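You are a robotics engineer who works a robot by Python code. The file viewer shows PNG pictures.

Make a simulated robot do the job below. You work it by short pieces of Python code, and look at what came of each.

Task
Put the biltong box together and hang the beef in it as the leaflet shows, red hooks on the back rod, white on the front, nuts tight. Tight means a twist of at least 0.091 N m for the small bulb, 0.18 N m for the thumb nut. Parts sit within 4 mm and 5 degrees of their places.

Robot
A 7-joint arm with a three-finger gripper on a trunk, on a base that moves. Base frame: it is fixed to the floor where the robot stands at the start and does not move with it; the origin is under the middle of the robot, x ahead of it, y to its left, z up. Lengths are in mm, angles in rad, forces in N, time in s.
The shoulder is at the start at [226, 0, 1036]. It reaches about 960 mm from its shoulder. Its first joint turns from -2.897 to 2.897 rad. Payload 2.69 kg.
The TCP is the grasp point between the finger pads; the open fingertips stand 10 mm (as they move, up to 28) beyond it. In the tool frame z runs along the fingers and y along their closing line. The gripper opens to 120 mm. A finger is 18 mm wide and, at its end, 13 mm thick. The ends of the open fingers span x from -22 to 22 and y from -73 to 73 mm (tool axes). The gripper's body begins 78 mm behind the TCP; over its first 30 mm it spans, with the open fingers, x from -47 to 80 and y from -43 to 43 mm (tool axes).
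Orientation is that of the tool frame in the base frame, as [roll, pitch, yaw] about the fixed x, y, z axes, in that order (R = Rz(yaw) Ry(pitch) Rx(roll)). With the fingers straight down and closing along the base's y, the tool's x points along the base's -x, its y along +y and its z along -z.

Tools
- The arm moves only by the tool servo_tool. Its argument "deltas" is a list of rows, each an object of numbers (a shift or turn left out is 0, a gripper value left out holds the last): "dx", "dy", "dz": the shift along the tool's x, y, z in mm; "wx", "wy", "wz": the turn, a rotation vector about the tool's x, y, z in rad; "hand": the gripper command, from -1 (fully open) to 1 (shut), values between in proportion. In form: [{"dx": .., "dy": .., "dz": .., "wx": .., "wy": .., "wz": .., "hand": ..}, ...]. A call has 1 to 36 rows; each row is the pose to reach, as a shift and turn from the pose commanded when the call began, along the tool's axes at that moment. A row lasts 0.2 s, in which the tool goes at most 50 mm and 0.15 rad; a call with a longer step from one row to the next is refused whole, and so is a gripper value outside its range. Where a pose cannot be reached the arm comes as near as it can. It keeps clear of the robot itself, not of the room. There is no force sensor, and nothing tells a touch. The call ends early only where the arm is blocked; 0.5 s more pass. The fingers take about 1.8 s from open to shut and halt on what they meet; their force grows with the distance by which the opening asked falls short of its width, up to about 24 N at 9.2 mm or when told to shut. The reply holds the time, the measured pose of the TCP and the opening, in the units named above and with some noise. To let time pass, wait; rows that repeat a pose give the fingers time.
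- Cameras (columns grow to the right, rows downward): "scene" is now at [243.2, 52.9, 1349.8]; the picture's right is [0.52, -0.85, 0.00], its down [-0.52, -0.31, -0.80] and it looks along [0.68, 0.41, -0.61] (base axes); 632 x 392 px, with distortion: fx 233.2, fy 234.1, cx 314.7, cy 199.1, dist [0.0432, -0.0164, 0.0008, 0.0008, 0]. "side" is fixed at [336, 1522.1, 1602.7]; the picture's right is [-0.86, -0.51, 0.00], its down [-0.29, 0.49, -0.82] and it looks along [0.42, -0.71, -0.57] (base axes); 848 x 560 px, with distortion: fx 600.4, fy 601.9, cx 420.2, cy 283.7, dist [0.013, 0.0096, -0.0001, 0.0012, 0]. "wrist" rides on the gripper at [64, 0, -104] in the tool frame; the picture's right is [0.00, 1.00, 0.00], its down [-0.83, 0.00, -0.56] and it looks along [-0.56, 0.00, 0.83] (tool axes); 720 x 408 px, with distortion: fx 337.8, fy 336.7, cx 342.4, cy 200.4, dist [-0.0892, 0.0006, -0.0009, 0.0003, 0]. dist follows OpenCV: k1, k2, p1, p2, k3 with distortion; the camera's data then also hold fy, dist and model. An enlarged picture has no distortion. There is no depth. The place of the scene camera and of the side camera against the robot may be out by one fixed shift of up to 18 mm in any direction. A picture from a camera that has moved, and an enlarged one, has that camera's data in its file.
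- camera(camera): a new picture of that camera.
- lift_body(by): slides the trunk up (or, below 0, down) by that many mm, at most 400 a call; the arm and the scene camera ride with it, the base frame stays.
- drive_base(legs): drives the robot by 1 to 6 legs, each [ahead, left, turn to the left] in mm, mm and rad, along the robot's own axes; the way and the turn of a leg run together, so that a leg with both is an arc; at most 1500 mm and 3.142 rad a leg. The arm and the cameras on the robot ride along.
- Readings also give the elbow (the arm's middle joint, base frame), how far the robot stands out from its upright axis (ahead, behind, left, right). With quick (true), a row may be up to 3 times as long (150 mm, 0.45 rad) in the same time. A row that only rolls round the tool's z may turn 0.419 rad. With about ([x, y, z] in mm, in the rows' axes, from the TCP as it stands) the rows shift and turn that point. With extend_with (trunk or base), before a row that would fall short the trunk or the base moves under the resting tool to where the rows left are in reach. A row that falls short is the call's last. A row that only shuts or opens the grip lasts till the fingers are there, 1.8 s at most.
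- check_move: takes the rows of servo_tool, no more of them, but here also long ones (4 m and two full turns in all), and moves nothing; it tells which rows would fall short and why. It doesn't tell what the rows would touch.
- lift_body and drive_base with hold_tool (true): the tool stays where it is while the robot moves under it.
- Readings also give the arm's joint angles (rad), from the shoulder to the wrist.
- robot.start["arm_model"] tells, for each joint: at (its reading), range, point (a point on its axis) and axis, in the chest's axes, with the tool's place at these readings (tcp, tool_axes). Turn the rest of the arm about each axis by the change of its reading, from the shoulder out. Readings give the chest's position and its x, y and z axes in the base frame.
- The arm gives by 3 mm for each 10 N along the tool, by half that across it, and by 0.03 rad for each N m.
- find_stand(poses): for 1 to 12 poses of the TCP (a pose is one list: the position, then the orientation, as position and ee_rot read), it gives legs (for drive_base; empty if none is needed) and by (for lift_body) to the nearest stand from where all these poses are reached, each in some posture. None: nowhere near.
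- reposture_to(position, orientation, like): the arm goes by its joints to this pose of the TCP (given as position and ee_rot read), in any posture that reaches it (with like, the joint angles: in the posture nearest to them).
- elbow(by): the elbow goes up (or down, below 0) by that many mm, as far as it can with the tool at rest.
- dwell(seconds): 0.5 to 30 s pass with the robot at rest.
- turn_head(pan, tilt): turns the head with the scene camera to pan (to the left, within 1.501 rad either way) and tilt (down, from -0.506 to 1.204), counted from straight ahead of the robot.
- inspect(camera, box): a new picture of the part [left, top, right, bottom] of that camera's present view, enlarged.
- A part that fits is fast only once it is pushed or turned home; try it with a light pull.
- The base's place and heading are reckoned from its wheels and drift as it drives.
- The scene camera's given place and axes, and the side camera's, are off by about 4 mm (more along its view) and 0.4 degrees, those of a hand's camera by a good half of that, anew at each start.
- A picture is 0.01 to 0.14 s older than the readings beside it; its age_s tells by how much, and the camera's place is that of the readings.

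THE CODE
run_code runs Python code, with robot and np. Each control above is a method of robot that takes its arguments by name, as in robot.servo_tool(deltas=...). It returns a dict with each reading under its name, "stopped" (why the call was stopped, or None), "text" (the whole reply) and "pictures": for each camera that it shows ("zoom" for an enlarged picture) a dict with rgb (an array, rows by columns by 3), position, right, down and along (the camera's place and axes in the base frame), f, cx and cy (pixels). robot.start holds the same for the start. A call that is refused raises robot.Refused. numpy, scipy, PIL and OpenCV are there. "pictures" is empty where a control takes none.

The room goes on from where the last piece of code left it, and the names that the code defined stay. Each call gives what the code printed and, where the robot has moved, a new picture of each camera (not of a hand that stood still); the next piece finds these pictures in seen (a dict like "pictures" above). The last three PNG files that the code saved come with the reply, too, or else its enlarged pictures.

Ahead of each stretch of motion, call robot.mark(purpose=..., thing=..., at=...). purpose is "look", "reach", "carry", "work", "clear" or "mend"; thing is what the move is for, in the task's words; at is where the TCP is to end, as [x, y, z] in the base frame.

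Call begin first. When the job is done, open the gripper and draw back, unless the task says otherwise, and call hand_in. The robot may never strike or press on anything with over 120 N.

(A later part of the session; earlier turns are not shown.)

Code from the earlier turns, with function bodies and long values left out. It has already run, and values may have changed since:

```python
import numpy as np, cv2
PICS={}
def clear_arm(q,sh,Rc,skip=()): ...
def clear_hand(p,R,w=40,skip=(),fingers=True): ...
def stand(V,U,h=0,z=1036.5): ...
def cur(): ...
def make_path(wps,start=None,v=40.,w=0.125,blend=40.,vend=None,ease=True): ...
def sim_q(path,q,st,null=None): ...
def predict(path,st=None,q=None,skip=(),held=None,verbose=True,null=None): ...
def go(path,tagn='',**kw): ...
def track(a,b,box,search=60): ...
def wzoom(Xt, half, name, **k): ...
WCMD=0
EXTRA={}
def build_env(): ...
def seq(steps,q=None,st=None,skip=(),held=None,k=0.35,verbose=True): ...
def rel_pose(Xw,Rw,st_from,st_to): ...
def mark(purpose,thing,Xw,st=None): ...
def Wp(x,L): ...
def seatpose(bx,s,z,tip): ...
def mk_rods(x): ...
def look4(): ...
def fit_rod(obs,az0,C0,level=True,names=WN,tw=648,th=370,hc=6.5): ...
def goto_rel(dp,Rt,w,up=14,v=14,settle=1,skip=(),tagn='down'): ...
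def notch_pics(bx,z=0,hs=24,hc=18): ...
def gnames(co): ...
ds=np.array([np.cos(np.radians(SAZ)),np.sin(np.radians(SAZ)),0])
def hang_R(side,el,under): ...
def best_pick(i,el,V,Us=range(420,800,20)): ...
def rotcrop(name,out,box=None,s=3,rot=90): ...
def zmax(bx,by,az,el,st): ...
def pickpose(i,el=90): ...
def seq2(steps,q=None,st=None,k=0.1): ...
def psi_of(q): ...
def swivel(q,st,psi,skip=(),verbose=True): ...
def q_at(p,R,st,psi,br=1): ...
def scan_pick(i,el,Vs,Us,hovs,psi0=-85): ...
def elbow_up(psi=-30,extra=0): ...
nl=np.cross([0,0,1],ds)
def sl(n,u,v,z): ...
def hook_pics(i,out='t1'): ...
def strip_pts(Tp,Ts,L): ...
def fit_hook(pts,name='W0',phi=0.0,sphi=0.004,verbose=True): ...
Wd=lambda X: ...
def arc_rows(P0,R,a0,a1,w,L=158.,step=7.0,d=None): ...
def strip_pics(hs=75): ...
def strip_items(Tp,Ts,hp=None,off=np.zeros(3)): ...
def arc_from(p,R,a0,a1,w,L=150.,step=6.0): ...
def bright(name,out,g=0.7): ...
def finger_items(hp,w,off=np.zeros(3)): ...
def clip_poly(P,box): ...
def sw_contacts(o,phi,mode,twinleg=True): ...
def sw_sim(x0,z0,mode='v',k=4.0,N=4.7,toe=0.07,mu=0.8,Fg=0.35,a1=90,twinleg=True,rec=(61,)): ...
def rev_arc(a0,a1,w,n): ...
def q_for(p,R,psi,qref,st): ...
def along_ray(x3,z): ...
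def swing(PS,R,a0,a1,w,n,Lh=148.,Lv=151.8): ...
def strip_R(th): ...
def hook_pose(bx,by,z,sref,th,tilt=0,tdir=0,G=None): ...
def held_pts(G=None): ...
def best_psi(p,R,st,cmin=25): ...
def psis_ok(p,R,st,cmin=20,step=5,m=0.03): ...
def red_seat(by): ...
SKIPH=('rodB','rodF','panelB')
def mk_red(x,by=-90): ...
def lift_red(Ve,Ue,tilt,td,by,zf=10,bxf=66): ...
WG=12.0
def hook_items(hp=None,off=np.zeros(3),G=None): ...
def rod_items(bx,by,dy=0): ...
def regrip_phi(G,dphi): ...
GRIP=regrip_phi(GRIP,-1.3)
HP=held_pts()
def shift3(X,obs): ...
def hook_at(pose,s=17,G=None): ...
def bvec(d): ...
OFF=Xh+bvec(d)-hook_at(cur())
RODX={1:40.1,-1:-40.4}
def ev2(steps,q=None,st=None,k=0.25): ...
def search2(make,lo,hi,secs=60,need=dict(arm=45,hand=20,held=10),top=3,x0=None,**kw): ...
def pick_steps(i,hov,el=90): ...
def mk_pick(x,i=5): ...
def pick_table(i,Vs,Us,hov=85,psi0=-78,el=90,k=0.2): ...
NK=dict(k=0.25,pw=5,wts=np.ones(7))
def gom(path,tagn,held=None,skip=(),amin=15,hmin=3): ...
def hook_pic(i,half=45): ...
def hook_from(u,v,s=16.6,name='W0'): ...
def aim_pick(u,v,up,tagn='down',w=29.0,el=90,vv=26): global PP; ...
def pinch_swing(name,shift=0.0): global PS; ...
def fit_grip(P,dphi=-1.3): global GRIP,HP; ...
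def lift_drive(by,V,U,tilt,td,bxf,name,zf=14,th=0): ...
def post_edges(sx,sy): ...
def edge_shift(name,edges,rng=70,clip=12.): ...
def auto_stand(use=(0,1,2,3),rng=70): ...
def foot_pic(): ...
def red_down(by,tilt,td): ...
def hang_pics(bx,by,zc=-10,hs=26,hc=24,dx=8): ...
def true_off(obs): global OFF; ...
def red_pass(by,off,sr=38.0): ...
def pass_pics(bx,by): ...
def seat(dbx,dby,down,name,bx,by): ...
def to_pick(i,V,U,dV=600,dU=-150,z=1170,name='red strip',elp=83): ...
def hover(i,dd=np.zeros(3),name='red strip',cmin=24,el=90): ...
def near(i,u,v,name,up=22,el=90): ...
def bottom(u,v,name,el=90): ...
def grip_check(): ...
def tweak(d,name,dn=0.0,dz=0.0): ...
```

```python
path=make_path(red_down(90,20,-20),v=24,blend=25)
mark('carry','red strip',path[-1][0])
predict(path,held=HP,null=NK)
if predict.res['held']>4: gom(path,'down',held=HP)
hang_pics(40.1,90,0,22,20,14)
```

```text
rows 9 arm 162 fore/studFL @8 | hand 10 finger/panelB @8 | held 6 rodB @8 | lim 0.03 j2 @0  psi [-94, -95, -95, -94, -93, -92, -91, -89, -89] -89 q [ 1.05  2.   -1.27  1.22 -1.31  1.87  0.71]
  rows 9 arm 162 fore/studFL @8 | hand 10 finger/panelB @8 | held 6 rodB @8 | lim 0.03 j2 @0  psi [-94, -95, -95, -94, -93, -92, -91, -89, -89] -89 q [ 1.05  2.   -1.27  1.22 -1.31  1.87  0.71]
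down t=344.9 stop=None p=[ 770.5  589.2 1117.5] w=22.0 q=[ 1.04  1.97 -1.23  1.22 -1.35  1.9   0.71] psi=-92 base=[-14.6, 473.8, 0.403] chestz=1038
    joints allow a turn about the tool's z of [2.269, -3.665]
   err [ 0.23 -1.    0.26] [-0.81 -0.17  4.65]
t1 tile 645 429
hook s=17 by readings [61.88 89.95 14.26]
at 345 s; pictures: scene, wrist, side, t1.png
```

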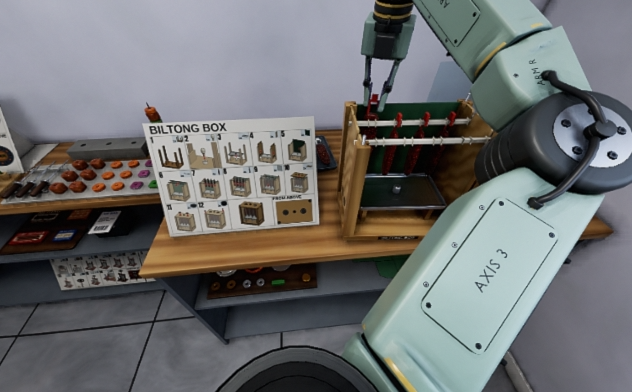

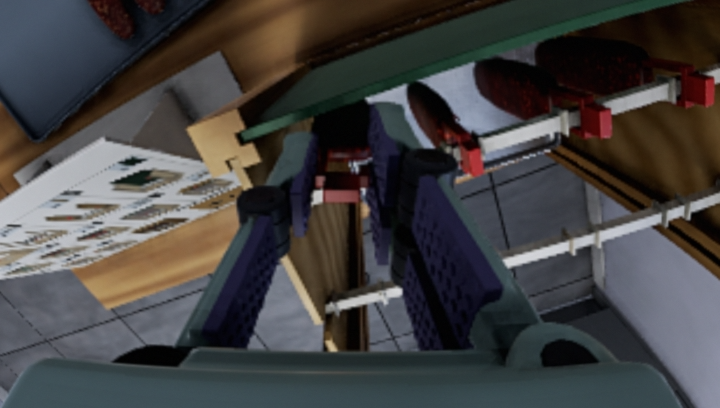

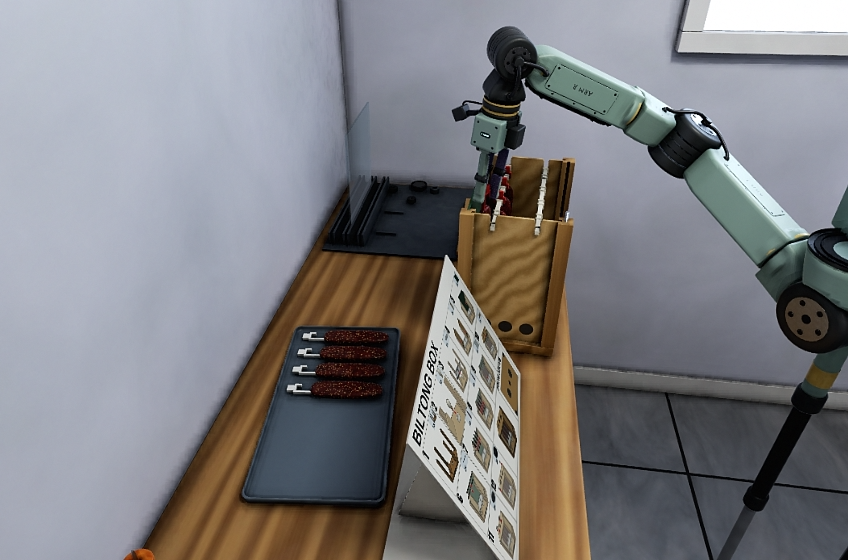

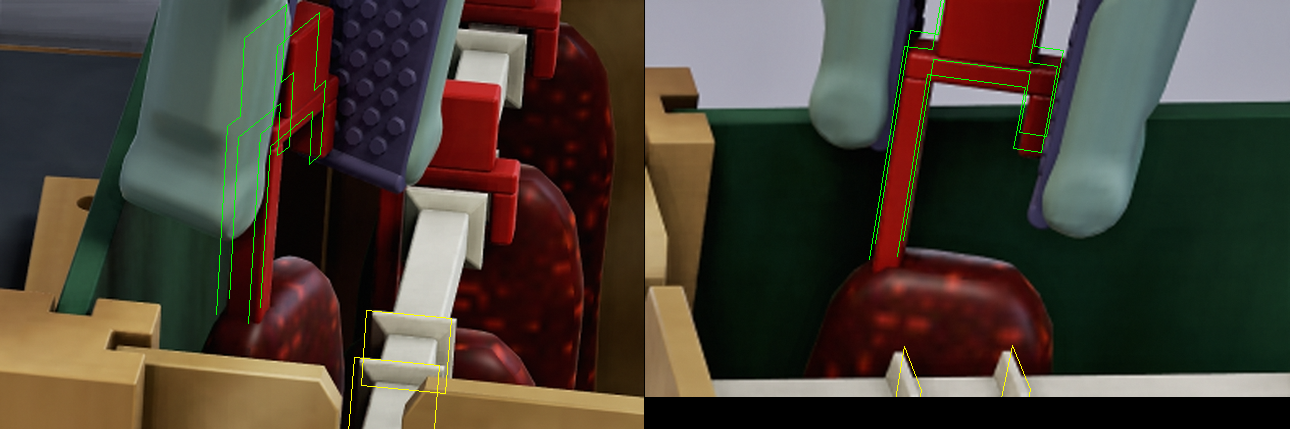

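```python
true_off([('A0',13,-4),('B0',6,1)])
OFF[2]=0.6*OFF[2]+0.4*2.2
path=make_path(red_pass(90,OFF,38),v=11,blend=2)
mark('carry','red strip',path[-1][0])
gom(path,'pass',skip=SKIPH)
pass_pics(40.1,90)
```

```text
offset [-1.91 -0.37  0.69] res [ 0.  0.  0. -0.]
  true hook [59.97 89.58 14.94] true-cmd [-2.03 -1.42  0.94]
  rows 14 arm 149 fore/studFL @2 | hand 9 finger/postBL @2  | lim 0.10 j2 @12  psi [-90, -88, -85, -83, -81, -80, -79] -79 q [ 1.07  2.07 -1.39  1.3  -1.25  1.88  1.95]
pass t=348.2 stop=None p=[ 746.7  580.  1096.6] w=22.0 q=[ 1.07  2.04 -1.35  1.31 -1.29  1.91  1.97] psi=-82 base=[-14.6, 473.8, 0.403] chestz=1038
    joints allow a turn about the tool's z of [1.047, -4.887]
   err [-0.77 -0.39 -0.2 ] [-0.12 -6.51  2.28]
t1 tile 648 429
hook s=17 by readings [40.97 91.26 -6.65]
at 348 s; pictures: scene, wrist, side, t1.png
```

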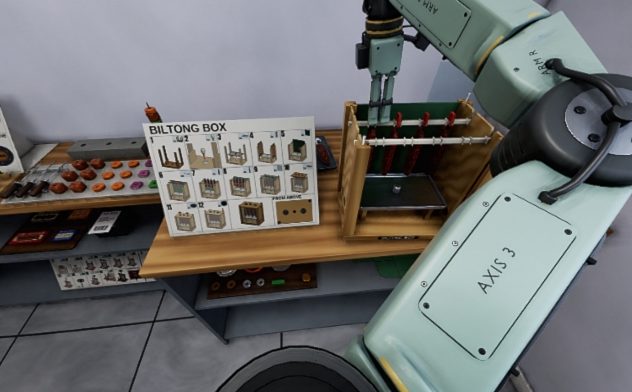

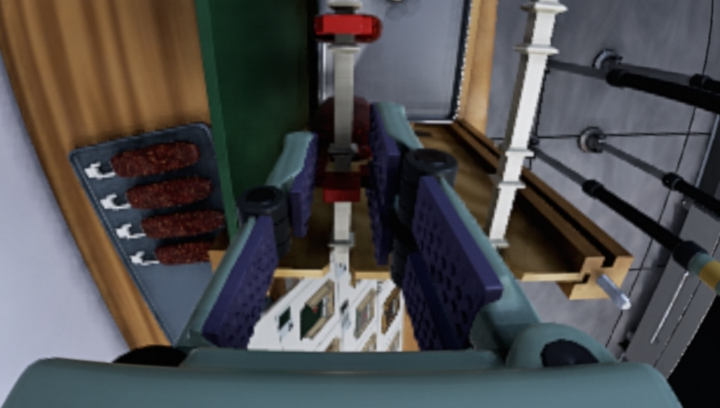

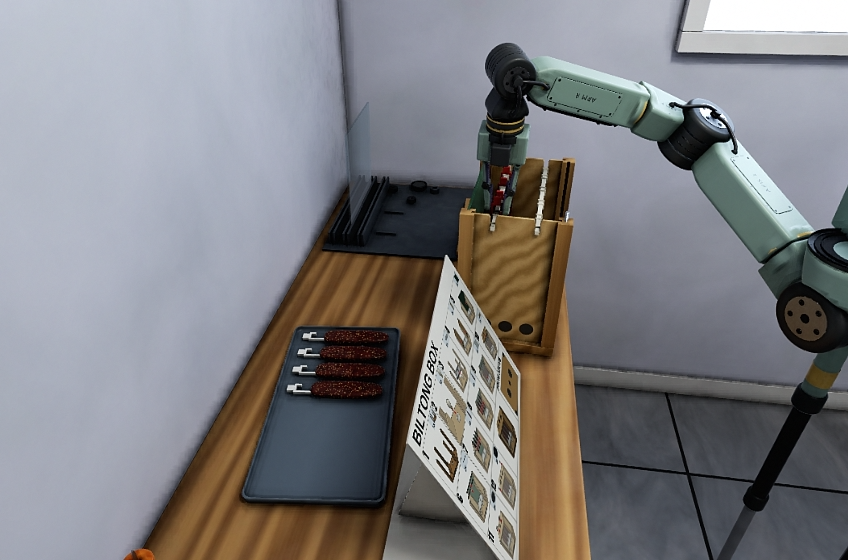

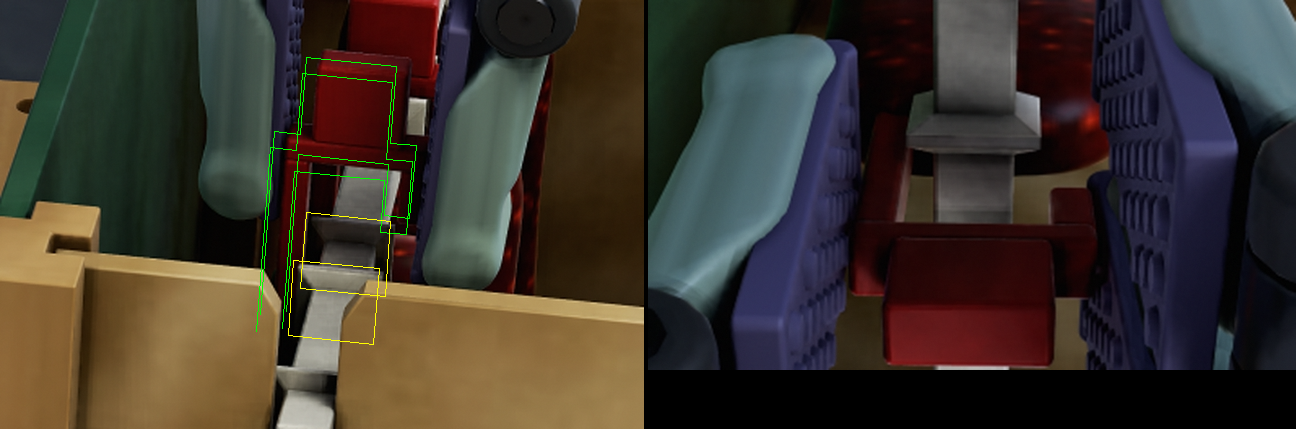

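```python
seat(0.4,1.4,16.5,'red strip',40.1,90)
```

```text
seat t=349.2 stop=None p=[ 747.1  580.5 1080.6] w=22.0 q=[ 1.08  2.02 -1.36  1.35 -1.3   1.88  1.98] psi=-82 base=[-14.6, 473.8, 0.403] chestz=1038
    joints allow a turn about the tool's z of [1.047, -4.887]
   err [-0.3  -1.34  0.3 ] [-0.12 -6.51  2.28]
open t=349.7 stop=None p=[ 747.4  580.  1079.3] w=30.5 q=[ 1.08  2.02 -1.36  1.35 -1.3   1.88  1.98] psi=-82 base=[-14.6, 473.8, 0.403] chestz=1038
    joints allow a turn about the tool's z of [1.047, -4.887]
   err [-0.   -1.84 -1.  ] [-0.12 -6.51  2.28]
t1 tile 432 282
at 350 s; pictures: scene, wrist, side, t1.png
```

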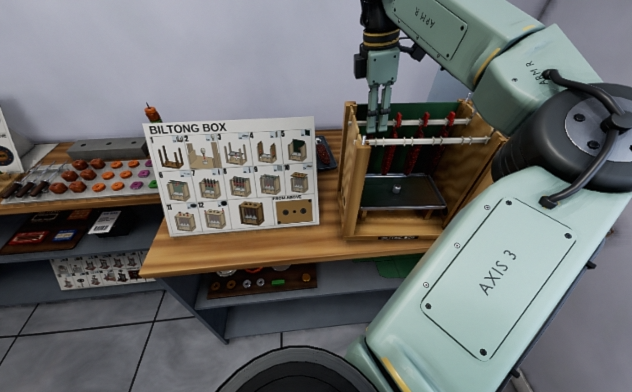

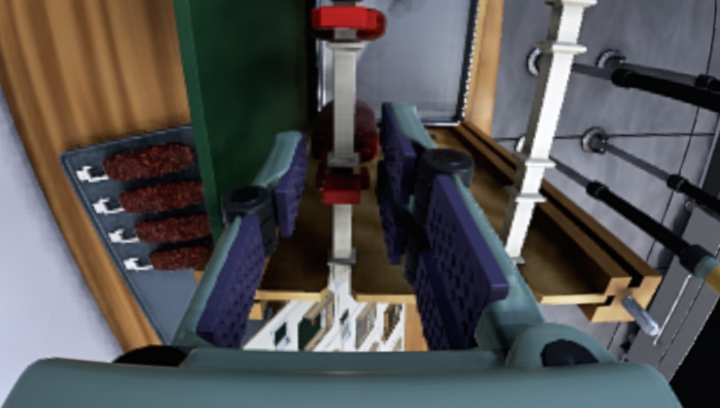

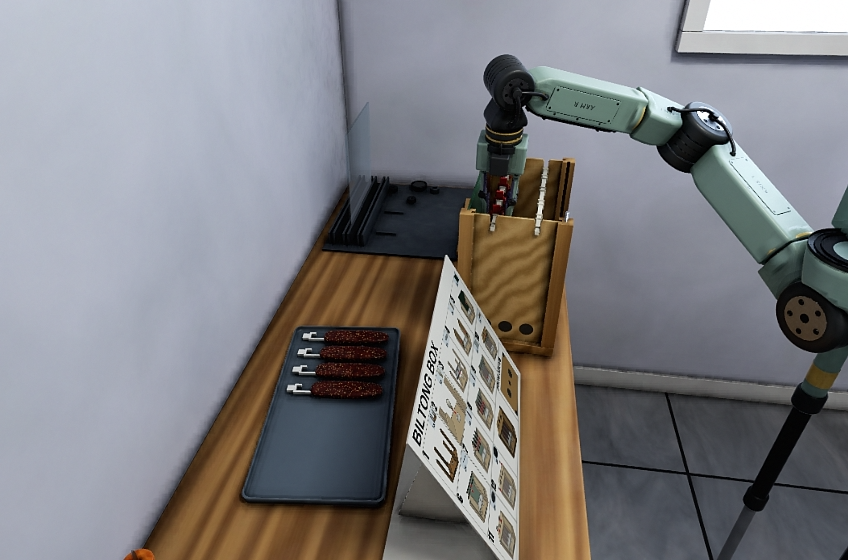

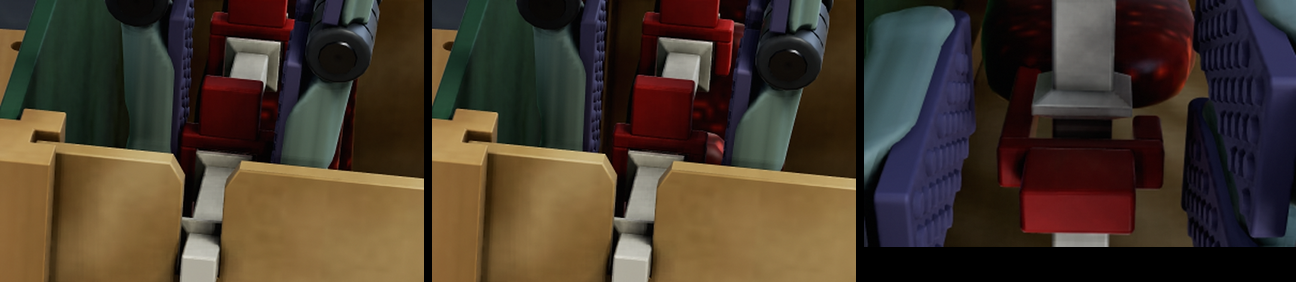

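```python
EXTRA['reds']=(19,61,-98,98,-187,-48); EXTRA['redhooks']=(29,52,-94,94,-48,-5); build_env()
def pick_table2(i,Vs,Us,el=90,hov=150,psi0=-90):
    pp,Rk=pickpose(i,el); nl_=lambda k:dict(k=k,pw=5,wts=np.ones(7))
    print('strip',i,'el',el,'hand',clear_hand(pp,Rk,29,('bench',)),' cols',Us,' (hover, 22 above, pinch after 2nd elbow, swing min, swing min with elbow at 50deg)')
    for V in Vs:
        row=[]
        for U in Us:
            st=stand(V,U,0,1037.5); q=q_at(pp+[0,0,hov],Rk,st,psi0)
            if q is None: q=q_at(pp+[0,0,hov],Rk,st,psi0+15)
            if q is None: row.append('          --            '); continue
            c0=clear_arm(q,*st,())[0]; q2,dz=swivel(q,st,-30,verbose=False)
            o=sim_q(make_path([(pp+[0,0,22],Rk,30)],start=(pp+[0,0,hov],Rk),v=30),q2,st,nl_(0.17)); c1=clear_arm(o[-1][0],*st,())[0]
            q3,dz=swivel(o[-1][0],st,-32,verbose=False); o1=sim_q(make_path([(pp,Rk,30)],start=(pp+[0,0,22],Rk),v=14),q3,st,nl_(0.1)); c2=clear_arm(o1[-1][0],*st,())[0]
            sw=swing(pp,Rk,0,90,20.,14); o2=sim_q(sw,o1[-1][0],st,nl_(0.32)); c3=min(clear_arm(a[0],*st,())[0] for a in o2[3:])
            q4,dz=swivel(o2[7][0],st,-32,verbose=False); o3=sim_q(sw[8:],q4,st,nl_(0.25)); c4=min(clear_arm(a[0],*st,())[0] for a in o2[3:8]+o3)
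            row.append('%4.0f%4.0f%4.0f%4.0f%4.0f%s   '%(c0,c1,c2,c3,c4,'!' if max(a[1] for a in o+o1+o2)>0.5 else ' '))
        print(V,''.join(row))
for i in (3,2,1,0): pick_table2(i,(570,600,622),[540,600,660,720])
```

```text
strip 3 el 90 hand (np.float64(42.69424399128492), 'hand/wallB')  cols [540, 600, 660, 720]  (hover, 22 above, pinch after 2nd elbow, swing min, swing min with elbow at 50deg)
570   20  38  41  -8   7      25  34  35 -14  32      27  25  24  13  48              --            
600    8  14  59 -17  -1      20  35  55 -16  18      26  37  46   1  39      26  34  35  46  54    
622  -15  -5  63 -20  -1      16  29  68 -15  13      23  34  59  -6  25      27  37  49  38  63    
strip 2 el 90 hand (np.float64(36.698569001657745), 'hand/wallB')  cols [540, 600, 660, 720]  (hover, 22 above, pinch after 2nd elbow, swing min, swing min with elbow at 50deg)
570   21  30  31  -8  -2      22  21  21 -12  32              --                      --            
600    1   6  43 -14  -8      22  38  45 -14  22      22  31  33   1  48              --            
622  -21 -13  46 -16  -8      19  24  59 -12  16      23  37  47  -5  33      19  30  32  38  52    
strip 1 el 90 hand (np.float64(30.73168538177535), 'hand/wallB')  cols [540, 600, 660, 720]  (hover, 22 above, pinch after 2nd elbow, swing min, swing min with elbow at 50deg)
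570   18  17  18 -10  -8              --                      --                      --            
600   -2   7  26 -14 -12      18  29  31 -13  15              --                      --            
622  -26 -12  29 -14 -12      19  27  47 -11  12      16  30  31  -4  40              --            
strip 0 el 90 hand (np.float64(24.80800281445795), 'hand/wallB')  cols [540, 600, 660, 720]  (hover, 22 above, pinch after 2nd elbow, swing min, swing min with elbow at 50deg)
570           --                      --                      --                      --            
600    4  -6   7 -17 -17              --                      --                      --            
622  -26  -9  12 -14 -14      12  23  29 -12   6              --                      --
at 350 s; pictures: none, as the robot has not moved
```

```python
def white_down(by,tilt,td):
    return [(*hook_pose(-4,by,-25,181,-8,tilt*0.65,td),WG),(*hook_pose(-7,by,-75,181,-22,tilt*0.2,td),WG),(*hook_pose(-11,by,-26,57,-45),WG)]
def white_pass(by,off,sr=38.0):
    P=[hook_pose(-13,by,-26,52,-60),hook_pose(-17,by,-26,43,-76),hook_pose(-23,by,-26,sr,-90),hook_pose(-33,by,-26,sr,-90),hook_pose(RODX[-1]-0.2,by,-26,sr,-90)]
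    return [(p_-off,R_,WG) for p_,R_ in P]
def white_cycle(i,V,U,Lh,by,Ve,Ue,tilt=20,td=-20,hov=165,verbose=True):
    pp,Rk=pickpose(i); st=stand(V,U,0,1037.5); nl_=lambda k:dict(k=k,pw=5,wts=np.ones(7))
    q=q_at(pp+[0,0,hov],Rk,st,-90)
    if q is None: print('no hover'); return
    c0=clear_arm(q,*st,()); q2,dz=swivel(q,st,-30,verbose=False)
    o=sim_q(make_path([(pp+[0,0,30],Rk,30)],start=(pp+[0,0,hov],Rk),v=30),q2,st,nl_(0.17)); c1=clear_arm(o[-1][0],*st,())
    q3,dz=swivel(o[-1][0],st,-32,verbose=False); o1=sim_q(make_path([(pp,Rk,30)],start=(pp+[0,0,30],Rk),v=14),q3,st,nl_(0.1)); c2=clear_arm(o1[-1][0],*st,())
    o2=sim_q(swing(pp,Rk,0,90,20.,12,Lh),o1[-1][0],st,nl_(0.32)); c3=min(clear_arm(a[0],*st,()) for a in o2[3:])
    print((i,V,U,Lh),' '.join('%.0f %s |'%c for c in (c0,c1,c2,c3)),'short %.1f'%max(a[1] for a in o+o1+o2),'q4 %.2f'%o1[-1][0][3])
    if verbose:
        ste=stand(Ve,Ue,0,1037.5); pe,Re=hook_pose(-3,by,14,181,0,tilt,td); p2,R2=rel_pose(pe,Re,st,ste); pt=swing(pp,Rk,0,90,20.,12,Lh)[-1][0]
        seq([('h',HP,('bench',)),('m',[(pt+[0,0,60],Rk,WG),(p2,R2,WG)],dict(v=34,blend=40)),('d',[(Ve,Ue)]),('m',white_down(by,tilt,td),dict(v=24,blend=25)),('h',None,SKIPH),('m',white_pass(by,np.zeros(3)),dict(v=11,blend=2))],q=o2[-1][0],st=st,k=0.3)
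for a in [(3,600,660,60),(3,610,720,148),(2,615,660,60),(2,622,710,148),(1,622,620,40),(1,622,650,60),(0,622,580,20),(0,622,600,40),(0,626,620,40)]: white_cycle(*a,0,0,0,verbose=False)
white_cycle(3,610,720,148,-90,320,265)
white_cycle(0,622,600,40,90,320,445)
```

```text
(3, 600, 660, 60) 30 elbow/leaf5 | 40 fore/leaf5 | 44 fore/leaf5 | 51 elbow/postFL | short 0.0 q4 1.01
(3, 610, 720, 148) 31 elbow/leaf5 | 42 fore/leaf5 | 40 fore/leaf5 | 47 elbow/studFL | short 0.0 q4 0.96
(2, 615, 660, 60) 27 elbow/leaf5 | 42 fore/leaf5 | 40 fore/leaf5 | 40 elbow/postFL | short 0.0 q4 0.97
(2, 622, 710, 148) 24 elbow/leaf5 | 39 fore/leaf5 | 33 fore/leaf5 | 35 elbow/studFL | short 0.0 q4 0.89
(1, 622, 620, 40) 23 elbow/leaf5 | 43 fore/leaf5 | 40 fore/leaf5 | 21 elbow/panelL | short 0.0 q4 0.95
(1, 622, 650, 60) 21 elbow/leaf5 | 37 fore/leaf5 | 32 fore/leaf5 | 31 elbow/panelL | short 0.0 q4 0.87
(0, 622, 580, 20) 16 elbow/postBL | 13 elbow/panelL | 21 elbow/postBL | 7 elbow/panelL | short 0.0 q4 0.88
(0, 622, 600, 40) 17 elbow/leaf5 | 25 elbow/panelL | 27 elbow/leaf5 | 9 elbow/panelL | short 0.0 q4 0.82
(0, 626, 620, 40) 15 elbow/leaf5 | 25 elbow/leaf5 | 22 elbow/leaf5 | 19 elbow/panelL | short 0.0 q4 0.78
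(3, 610, 720, 148) 31 elbow/leaf5 | 42 fore/leaf5 | 40 fore/leaf5 | 47 elbow/studFL | short 0.0 q4 0.96
  rows 11 arm 51 elbow/studFL @0 | hand 71 hand/leaf5 @0 | held 40 leaf0 @0 | lim 0.00 j2 @9  psi [-78, -79, -80, -81, -82, -83, -85, -86, -87, -89, -91] -91 q [ 1.24  2.16 -0.93  1.41 -1.31  1.85  0.48]
   body keep-out on 5 rows
  drive: arm 116 elbow/studFL @1 | hand 156 finger/postBL @4 | held 18 panelB @5 | base 64 end shoulder [320. 265.] 0.0
  rows 9 arm 177 fore/postFR @8 | hand 18 finger/panelR @8 | held 9 rodF @6 | lim 0.01 j2 @0  psi [-92, -91, -91, -90, -89, -87, -86, -85, -85] -85 q [ 1.08  2.04 -1.28  1.32 -1.28  1.87  1.21]
  rows 10 arm 172 fore/postFR @6 | hand 13 finger/panelR @4  | lim 0.09 j2 @6  psi [-84, -83, -82, -81, -80, -80, -79, -79, -79, -79] -79 q [ 1.14  2.07 -1.33  1.44 -1.21  1.89  2.03]
(0, 622, 600, 40) 17 elbow/leaf5 | 25 elbow/panelL | 27 elbow/leaf5 | 9 elbow/panelL | short 0.0 q4 0.82
  rows 12 arm 17 elbow/panelL @0 | hand 65 hand/wallB @0 | held 163 wallB @0 | lim 0.00 j2 @9  psi [-76, -78, -79, -82, -85, -90] -92 q [ 1.2   2.16 -0.95  1.37 -1.34  1.85  0.47]
   body keep-out on 2 rows
  drive: arm 84 upper/studFL @0 | hand 143 finger/studFL @9 | held 13 postBL @6 | base 54 end shoulder [320. 445.] 0.0
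  rows 9 arm 179 fore/studFL @8 | hand 23 finger/redhooks @8 | held 9 rodF @6 | lim 0.01 j2 @0  psi [-92, -92, -91, -91, -89, -88, -87, -86, -85] -85 q [ 1.04  2.03 -1.3   1.27 -1.3   1.88  1.19]
  rows 10 arm 168 fore/studFL @6 | hand 19 finger/redhooks @0  | lim 0.09 j2 @7  psi [-84, -83, -82, -81, -81, -80, -79, -79, -79, -79] -79 q [ 1.1   2.07 -1.35  1.39 -1.23  1.89  2.01]
at 350 s; pictures: none, as the robot has not moved
```

```python
SKIPH=('rodB','rodF','panelB','reds','redhooks')
if to_pick(3,610,718,dV=610,dU=-190,name='white strip'): hover(3,name='white strip')
```

```text
rows 17 arm 89 elbow/studFL @16 | hand 31 finger/postBL @0  | lim 0.03 j6 @16  psi [-81, -82, -84, -85, -86, -88, -89, -90, -91] -91 q [ 0.62  2.08 -1.4   0.52 -1.42  1.97 -0.13]
out t=353.6 stop=None p=[ 829.3  631.1 1170.6] w=30.5 q=[ 0.62  2.08 -1.36  0.53 -1.45  1.99 -0.13] psi=-93 base=[-14.6, 473.8, 0.403] chestz=1038
    joints allow a turn about the tool's z of [3.142, -2.793]
   err [0.62 0.96 0.6 ] [2.48 2.82 6.83]
  drive: arm 65 elbow/studFL @1 | hand 72 finger/postBL @0  | base 35 end shoulder [610. 718.] 0.0
drive t=356.4 stop=None p=[ 932.6  954.8 1170.2] w=30.5 q=[ 0.62  2.08 -1.36  0.53 -1.45  1.98 -0.13] psi=-93 base=[89.9, 796.3, 0.408] chestz=1038
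   shoulder [ 609.05  712.66 1037.8 ] heading 0.3
  hover 155
  rows 7 arm 32 elbow/leaf5 @6 | hand 43 hand/wallB @6  | lim 0.05 j6 @0  psi [-93, -92, -91, -90, -89, -89, -88] -88 q [ 0.75  1.81 -1.51  0.81 -1.44  1.78 -0.04]
hover t=358.3 stop=None p=[965.8 938.4 971. ] w=29.3 q=[ 0.75  1.79 -1.46  0.8  -1.49  1.8  -0.04] psi=-91 base=[90.0, 796.7, 0.408] chestz=1038
    joints allow a turn about the tool's z of [2.967, -2.967]
   err [-1.35  2.66  3.  ] [2.75 0.42 0.13]
   (np.float64(27.38564500340516), 'elbow/leaf5')
  elbow: psi -91 -> -34  dz 89 clr 27 elbow/leaf5 [ 0.6   2.14 -2.44  0.8  -0.58  1.48 -0.23]
elbow t=360.1 stop=None p=[965.9 938.7 970.9] w=29.3 q=[ 0.62  2.12 -2.36  0.8  -0.65  1.5  -0.21] psi=-38 base=[90.0, 796.6, 0.408] chestz=1037
   arm clearance (np.float64(91.29490225272139), 'wrist/wallB')
at 360 s; pictures: scene, wrist, side, W0.png
```

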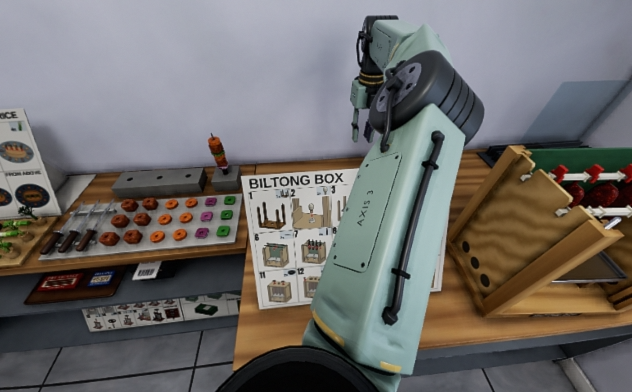

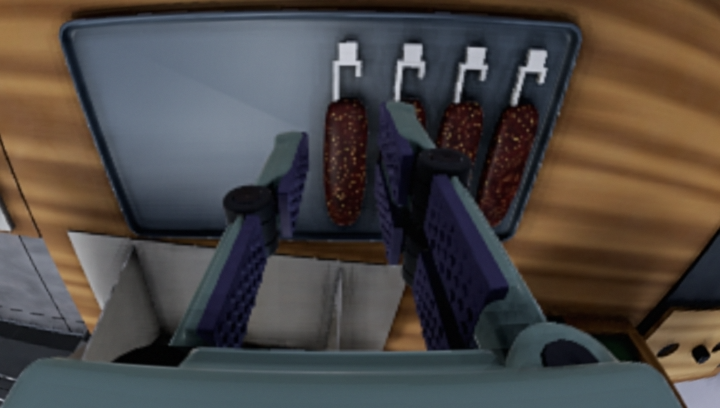

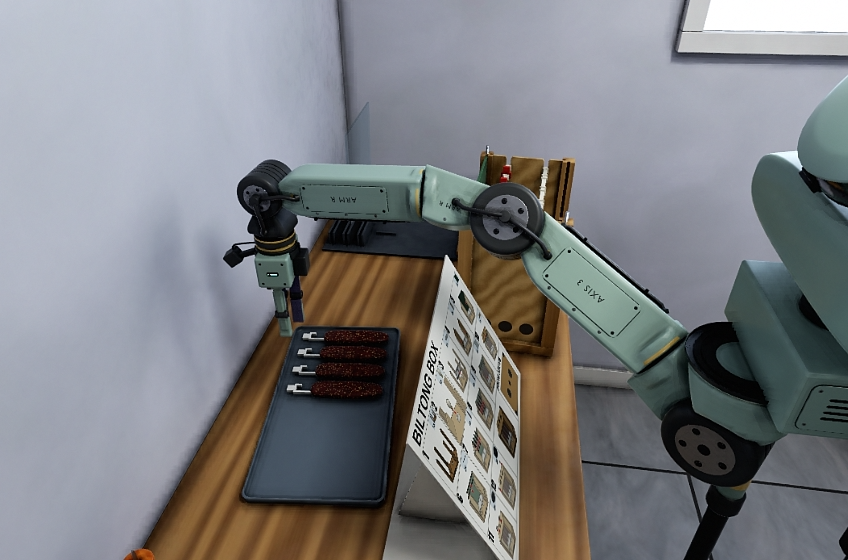

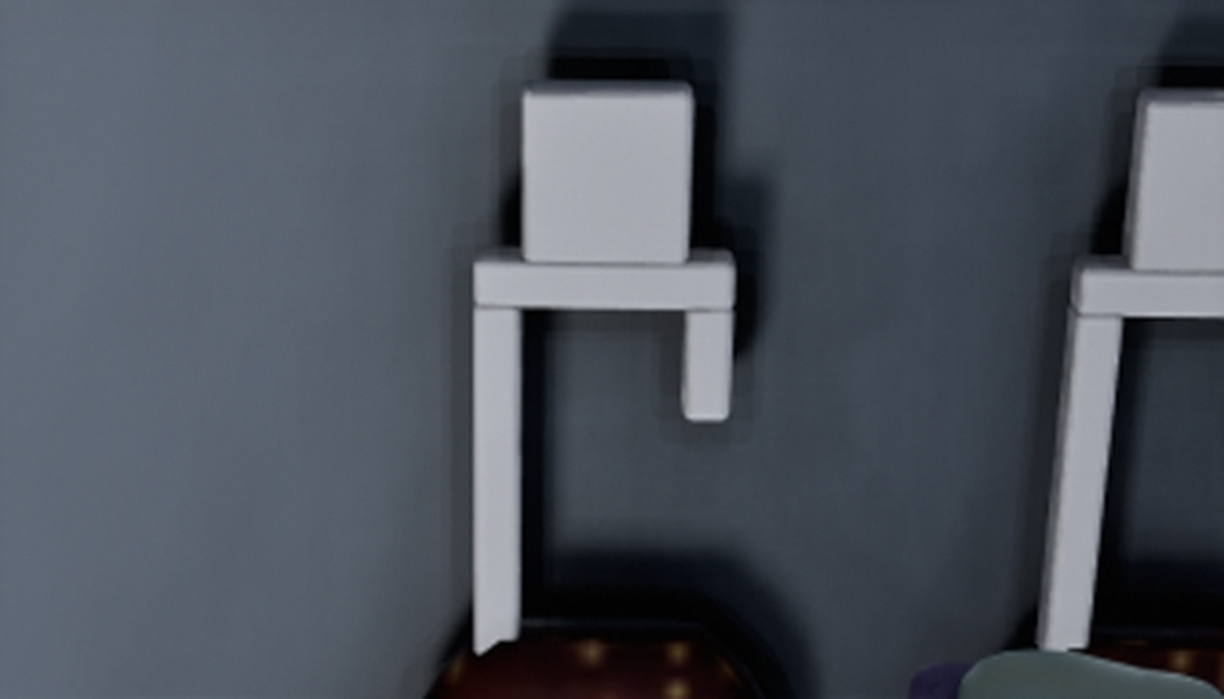

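```python
near(3,604,309,'white strip',up=26)
```

```text
to go: along 1.1 across -2.5 down 156.3
  rows 6 arm 38 fore/leaf5 @5 | hand 41 hand/wallB @5  | lim 0.07 j2 @0  psi [-41, -44, -46, -48, -50, -52] -52 q [ 0.73  1.9  -2.15  0.95 -0.95  1.34 -0.07]
down t=361.8 stop=None p=[970.3 935.6 839. ] w=29.3 q=[ 0.74  1.88 -2.09  0.94 -1.    1.37 -0.06] psi=-56 base=[90.0, 796.7, 0.408] chestz=1036
    joints allow a turn about the tool's z of [3.142, -2.967]
   err [0.96 1.54 1.3 ] [6.03 0.22 1.76]
  now (np.float64(31.260359538938474), 'fore/leaf5') at the pinch (np.float64(9.13724644863396), 'fore/leaf5')
  elbow: psi -56 -> -35  dz 34 clr 31 fore/leaf5 [ 0.63  2.   -2.46  0.94 -0.65  1.25 -0.18]
elbow t=362.8 stop=None p=[969.9 936.3 839.7] w=29.3 q=[ 0.64  2.   -2.42  0.94 -0.68  1.25 -0.17] psi=-37 base=[90.0, 796.7, 0.408] chestz=1036
   arm clearance (np.float64(58.997501777425114), 'fore/leaf5')
at 363 s; pictures: scene, wrist, side, W0.png
```

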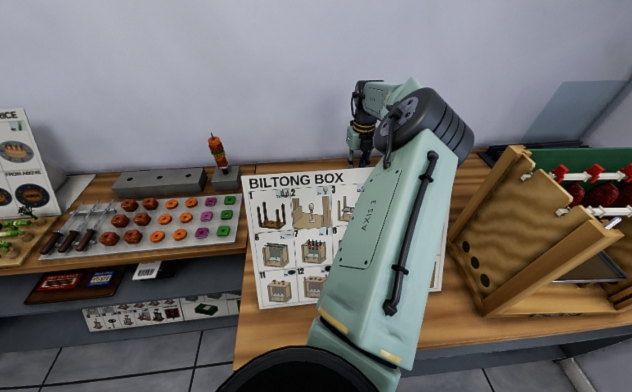

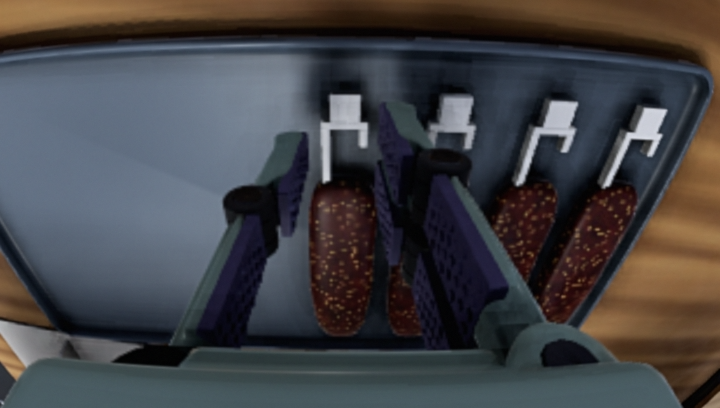

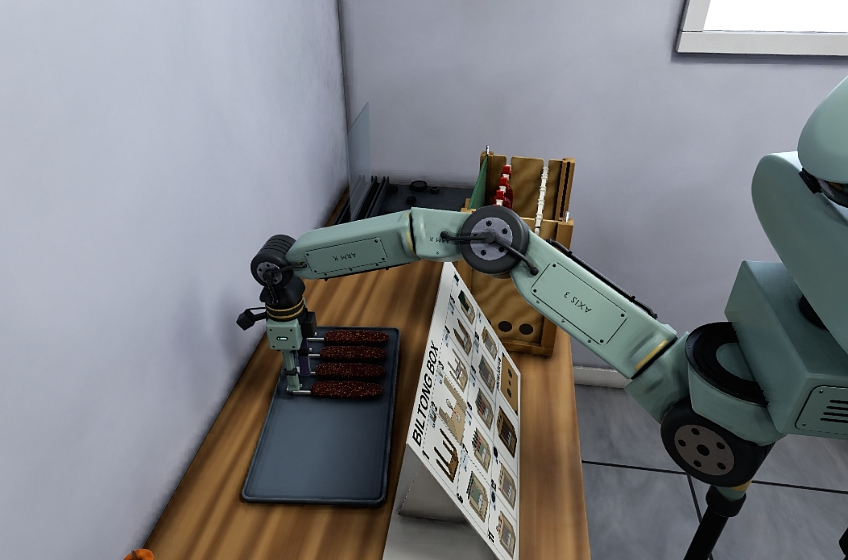

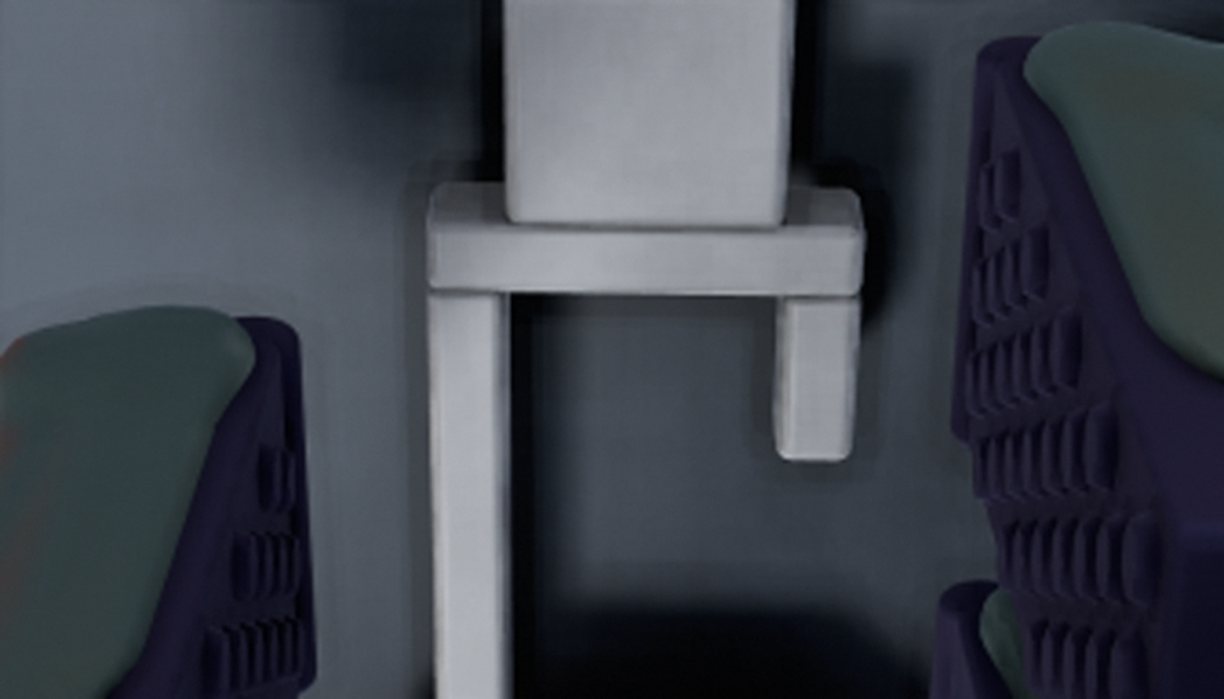

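```python
bottom(645,295,'white strip')
```

```text
to go: along -1.1 across -0.7 down 25.1
  rows 4 arm 33 fore/leaf5 @3 | hand 41 hand/wallB @0  | lim 0.17 j3 @0  psi [-39, -41, -42, -44] -44 q [ 0.69  1.92 -2.3   0.95 -0.83  1.26 -0.1 ]
down t=364.1 stop=None p=[969.8 935.1 814.4] w=29.3 q=[ 0.68  1.93 -2.33  0.95 -0.81  1.25 -0.11] psi=-43 base=[90.0, 796.7, 0.408] chestz=1036
    joints allow a turn about the tool's z of [3.142, -2.967]
   err [1.04 2.21 1.8 ] [ 2.52 -5.01  1.99]
   (np.float64(35.69099482133372), 'fore/leaf5')
at 364 s; pictures: scene, wrist, side, W0.png
```

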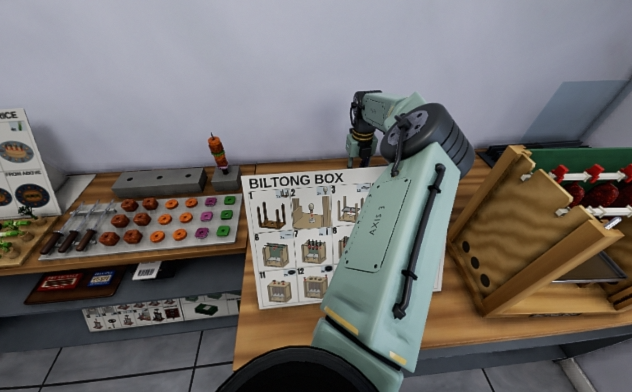

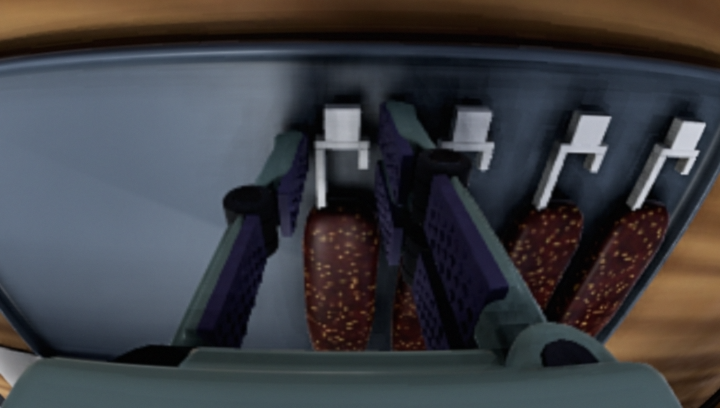

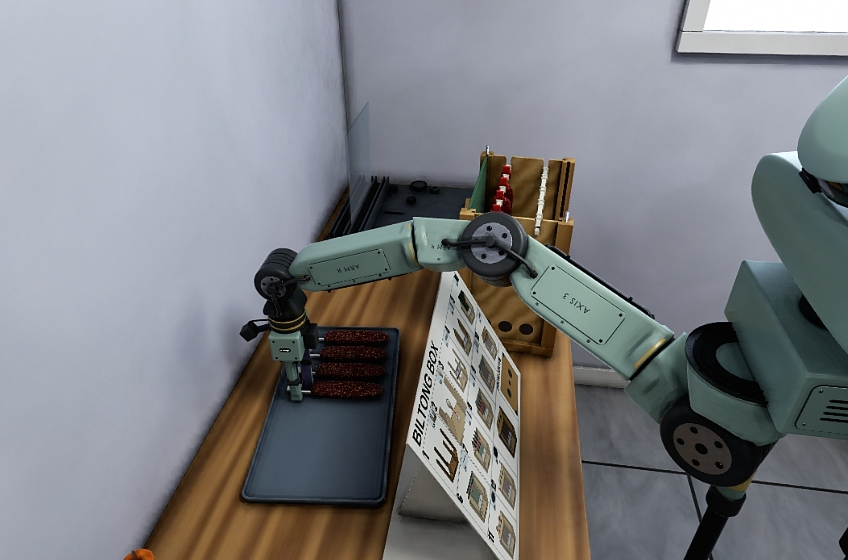

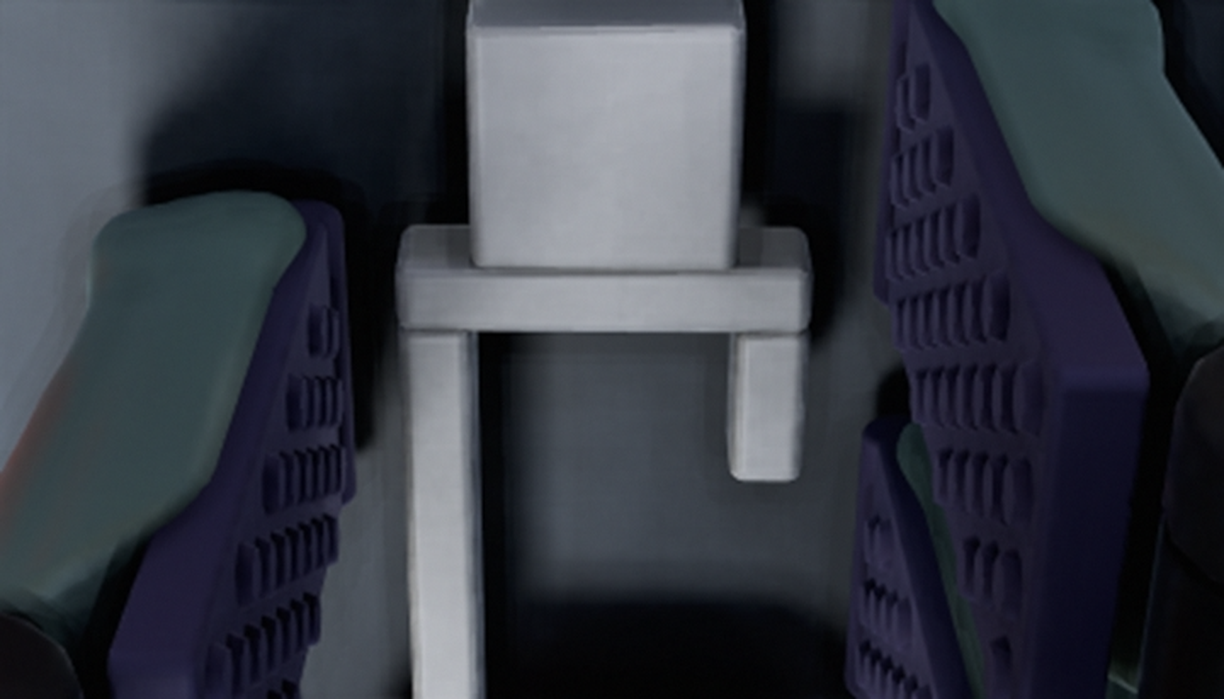

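```python
pinch_swing('white strip',shift=0.5)
```

```text
rows 16 arm 25 fore/leaf5 @1 | hand 41 hand/wallB @0  | lim 0.17 j2 @12  psi [-46, -52, -57, -61, -64, -67, -70, -72] -73 q [ 1.27  1.98 -1.57  1.53 -1.17  1.59  0.16]
   [30, 25, 32, 39, 47, 56, 64, 72, 80, 88, 84, 76, 68, 61, 55, 51]
swing t=368.0 stop=None p=[839.7 860.6 966.4] w=22.0 q=[ 1.27  1.94 -1.52  1.54 -1.21  1.63  0.18] psi=-77 base=[90.1, 796.7, 0.408] chestz=1038
    joints allow a turn about the tool's z of [1.571, -3.142]
   err [-1.12  1.11  2.  ] [ 3.01 -5.88  1.99]
(np.float64(39.79570256862557), 'elbow/studFL')
t1 tile 644 429
at 368 s; pictures: scene, wrist, side, W0.png, t1.png
```

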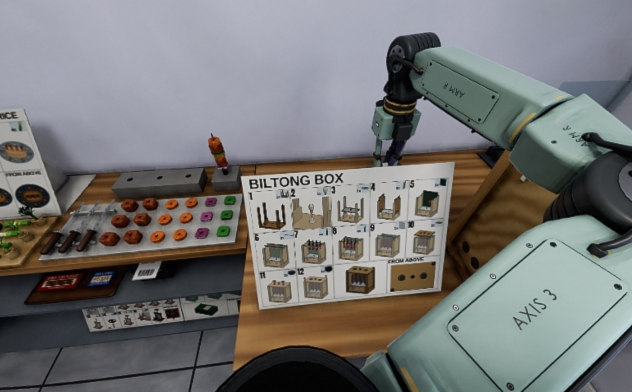

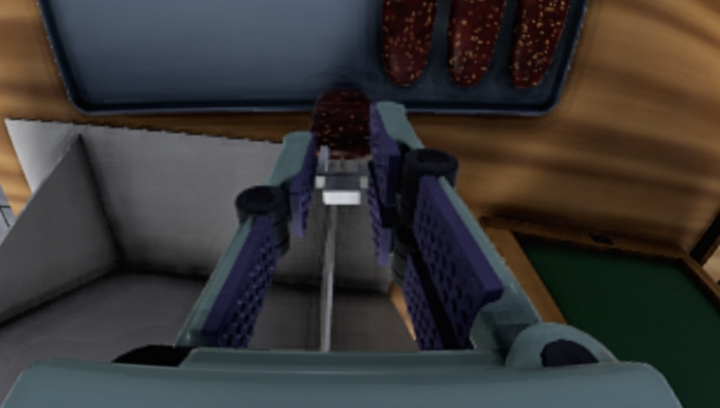

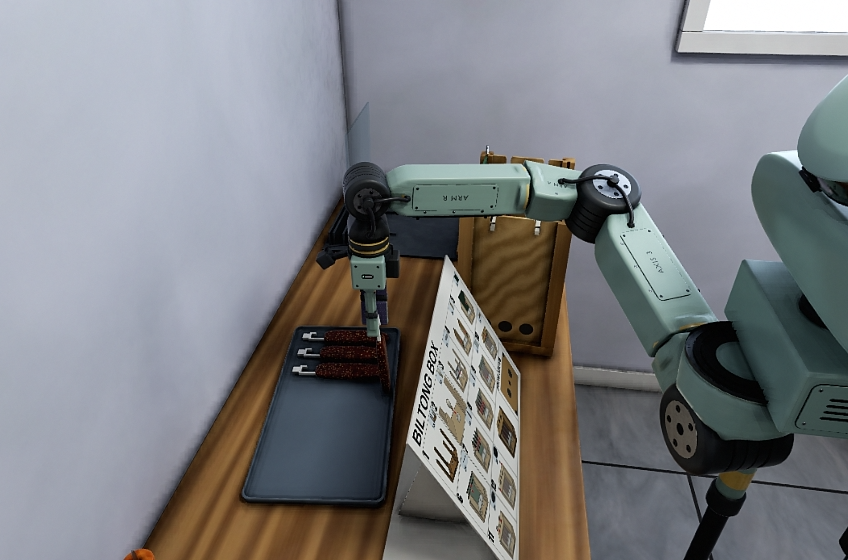

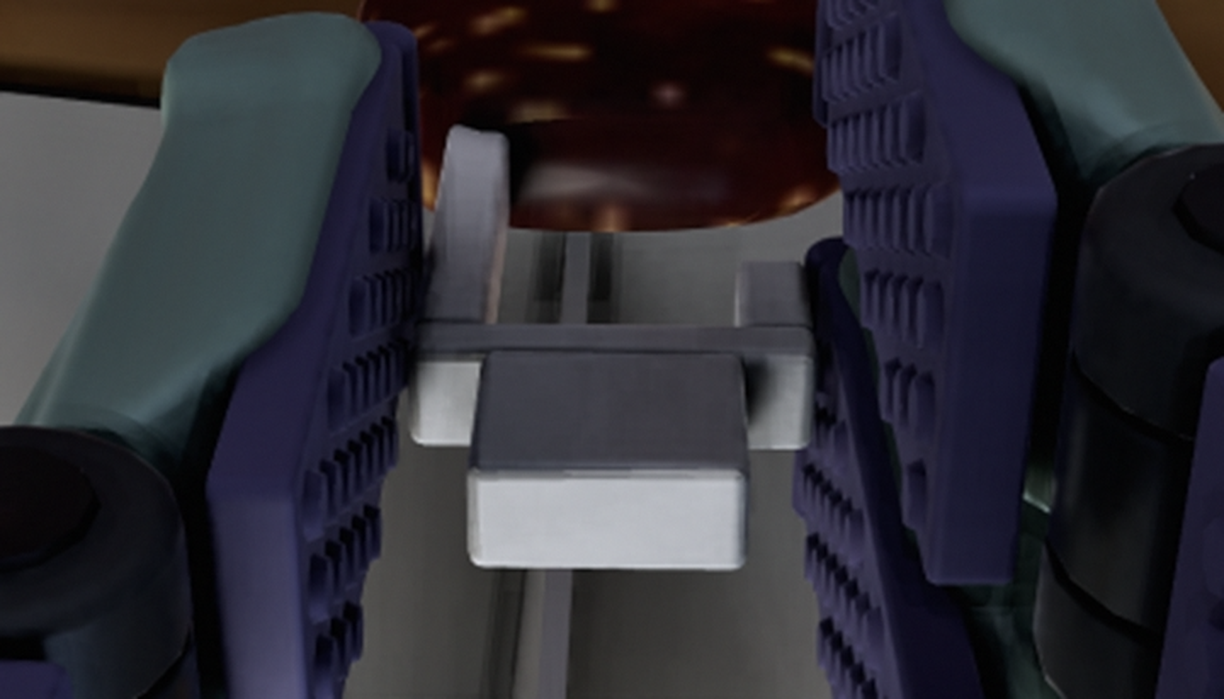

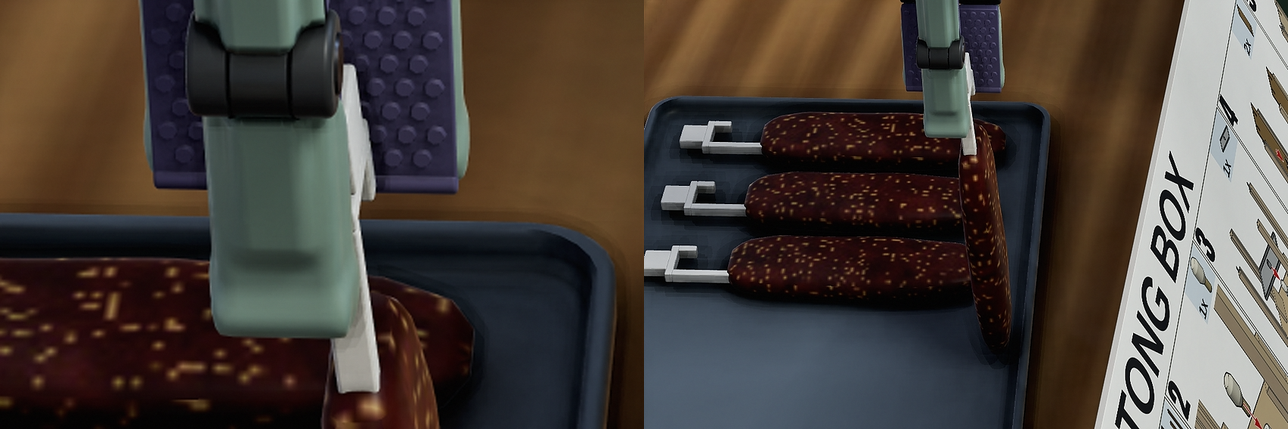

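```python
fit_grip([(467,470),(750,472),(469,569),(746,571),(815,356),(810,451),(410,446),(736,261),(804,262)],dphi=-1.0)
def phi_of(G): return np.degrees(np.arctan2(G[1][2,0],-G[1][0,0]))
TILT=float(np.clip(26.5-(90-phi_of(GRIP)),19,24)); print('phi',phi_of(GRIP),'tilt',TILT)
if lift_drive(-91,320,265,TILT,-20,-3,'white strip'):
    auto_stand(); foot_pic()
```

```text
pivot in tool [-7.05 -0.18 17.98] yaw -0.5 phi 85.9 res 2.0
  leg end [array([-4.9, 10.8, 26.6]), array([-10.4,  10.8,  26.1])]
phi 84.92159075113693 tilt 21.421590751136932
  rows 12 arm 36 elbow/studFL @0 | hand 63 hand/leaf5 @0 | held 46 leaf0 @0 | lim 0.00 j2 @9  psi [-78, -80, -81, -83, -85, -89] -91 q [ 1.23  2.16 -0.93  1.42 -1.33  1.88  0.49]
lift t=371.7 stop=None p=[ 791.6  925.6 1272.2] w=22.0 q=[ 1.2   2.14 -0.89  1.41 -1.36  1.92  0.49] psi=-95 base=[90.0, 796.7, 0.408] chestz=1038
    joints allow a turn about the tool's z of [0.0, -3.491]
   err [-2.08 -1.29  1.81] [ 5.04 -3.02 -0.62]
  drive: arm 104 elbow/studFL @1 | hand 159 finger/postBL @4 | held 20 panelB @5 | base 66 end shoulder [320. 265.] 0.0
drive t=375.8 stop=None p=[ 708.7  403.2 1272.1] w=22.0 q=[ 1.2   2.14 -0.89  1.41 -1.36  1.92  0.49] psi=-95 base=[6.9, 274.7, 0.411] chestz=1036
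   shoulder [ 326.63  261.57 1036.1 ] heading 0.6
   B0 [ -6. -17.] 3.06   B1 [-5. -9.] 2.47   B2 [ 10. -17.] 3.06   B3 [  5. -11.] 3.38
  pnp [-5.9   0.27  0.14] [-1.28 -0.67 -2.23] res px 1.3
  stand [ 321.27  264.05 1036.1 ]
  foot by readings [ -0.04 -89.01  15.87]
at 376 s; pictures: scene, wrist, side, posts.png, A1d.png
```

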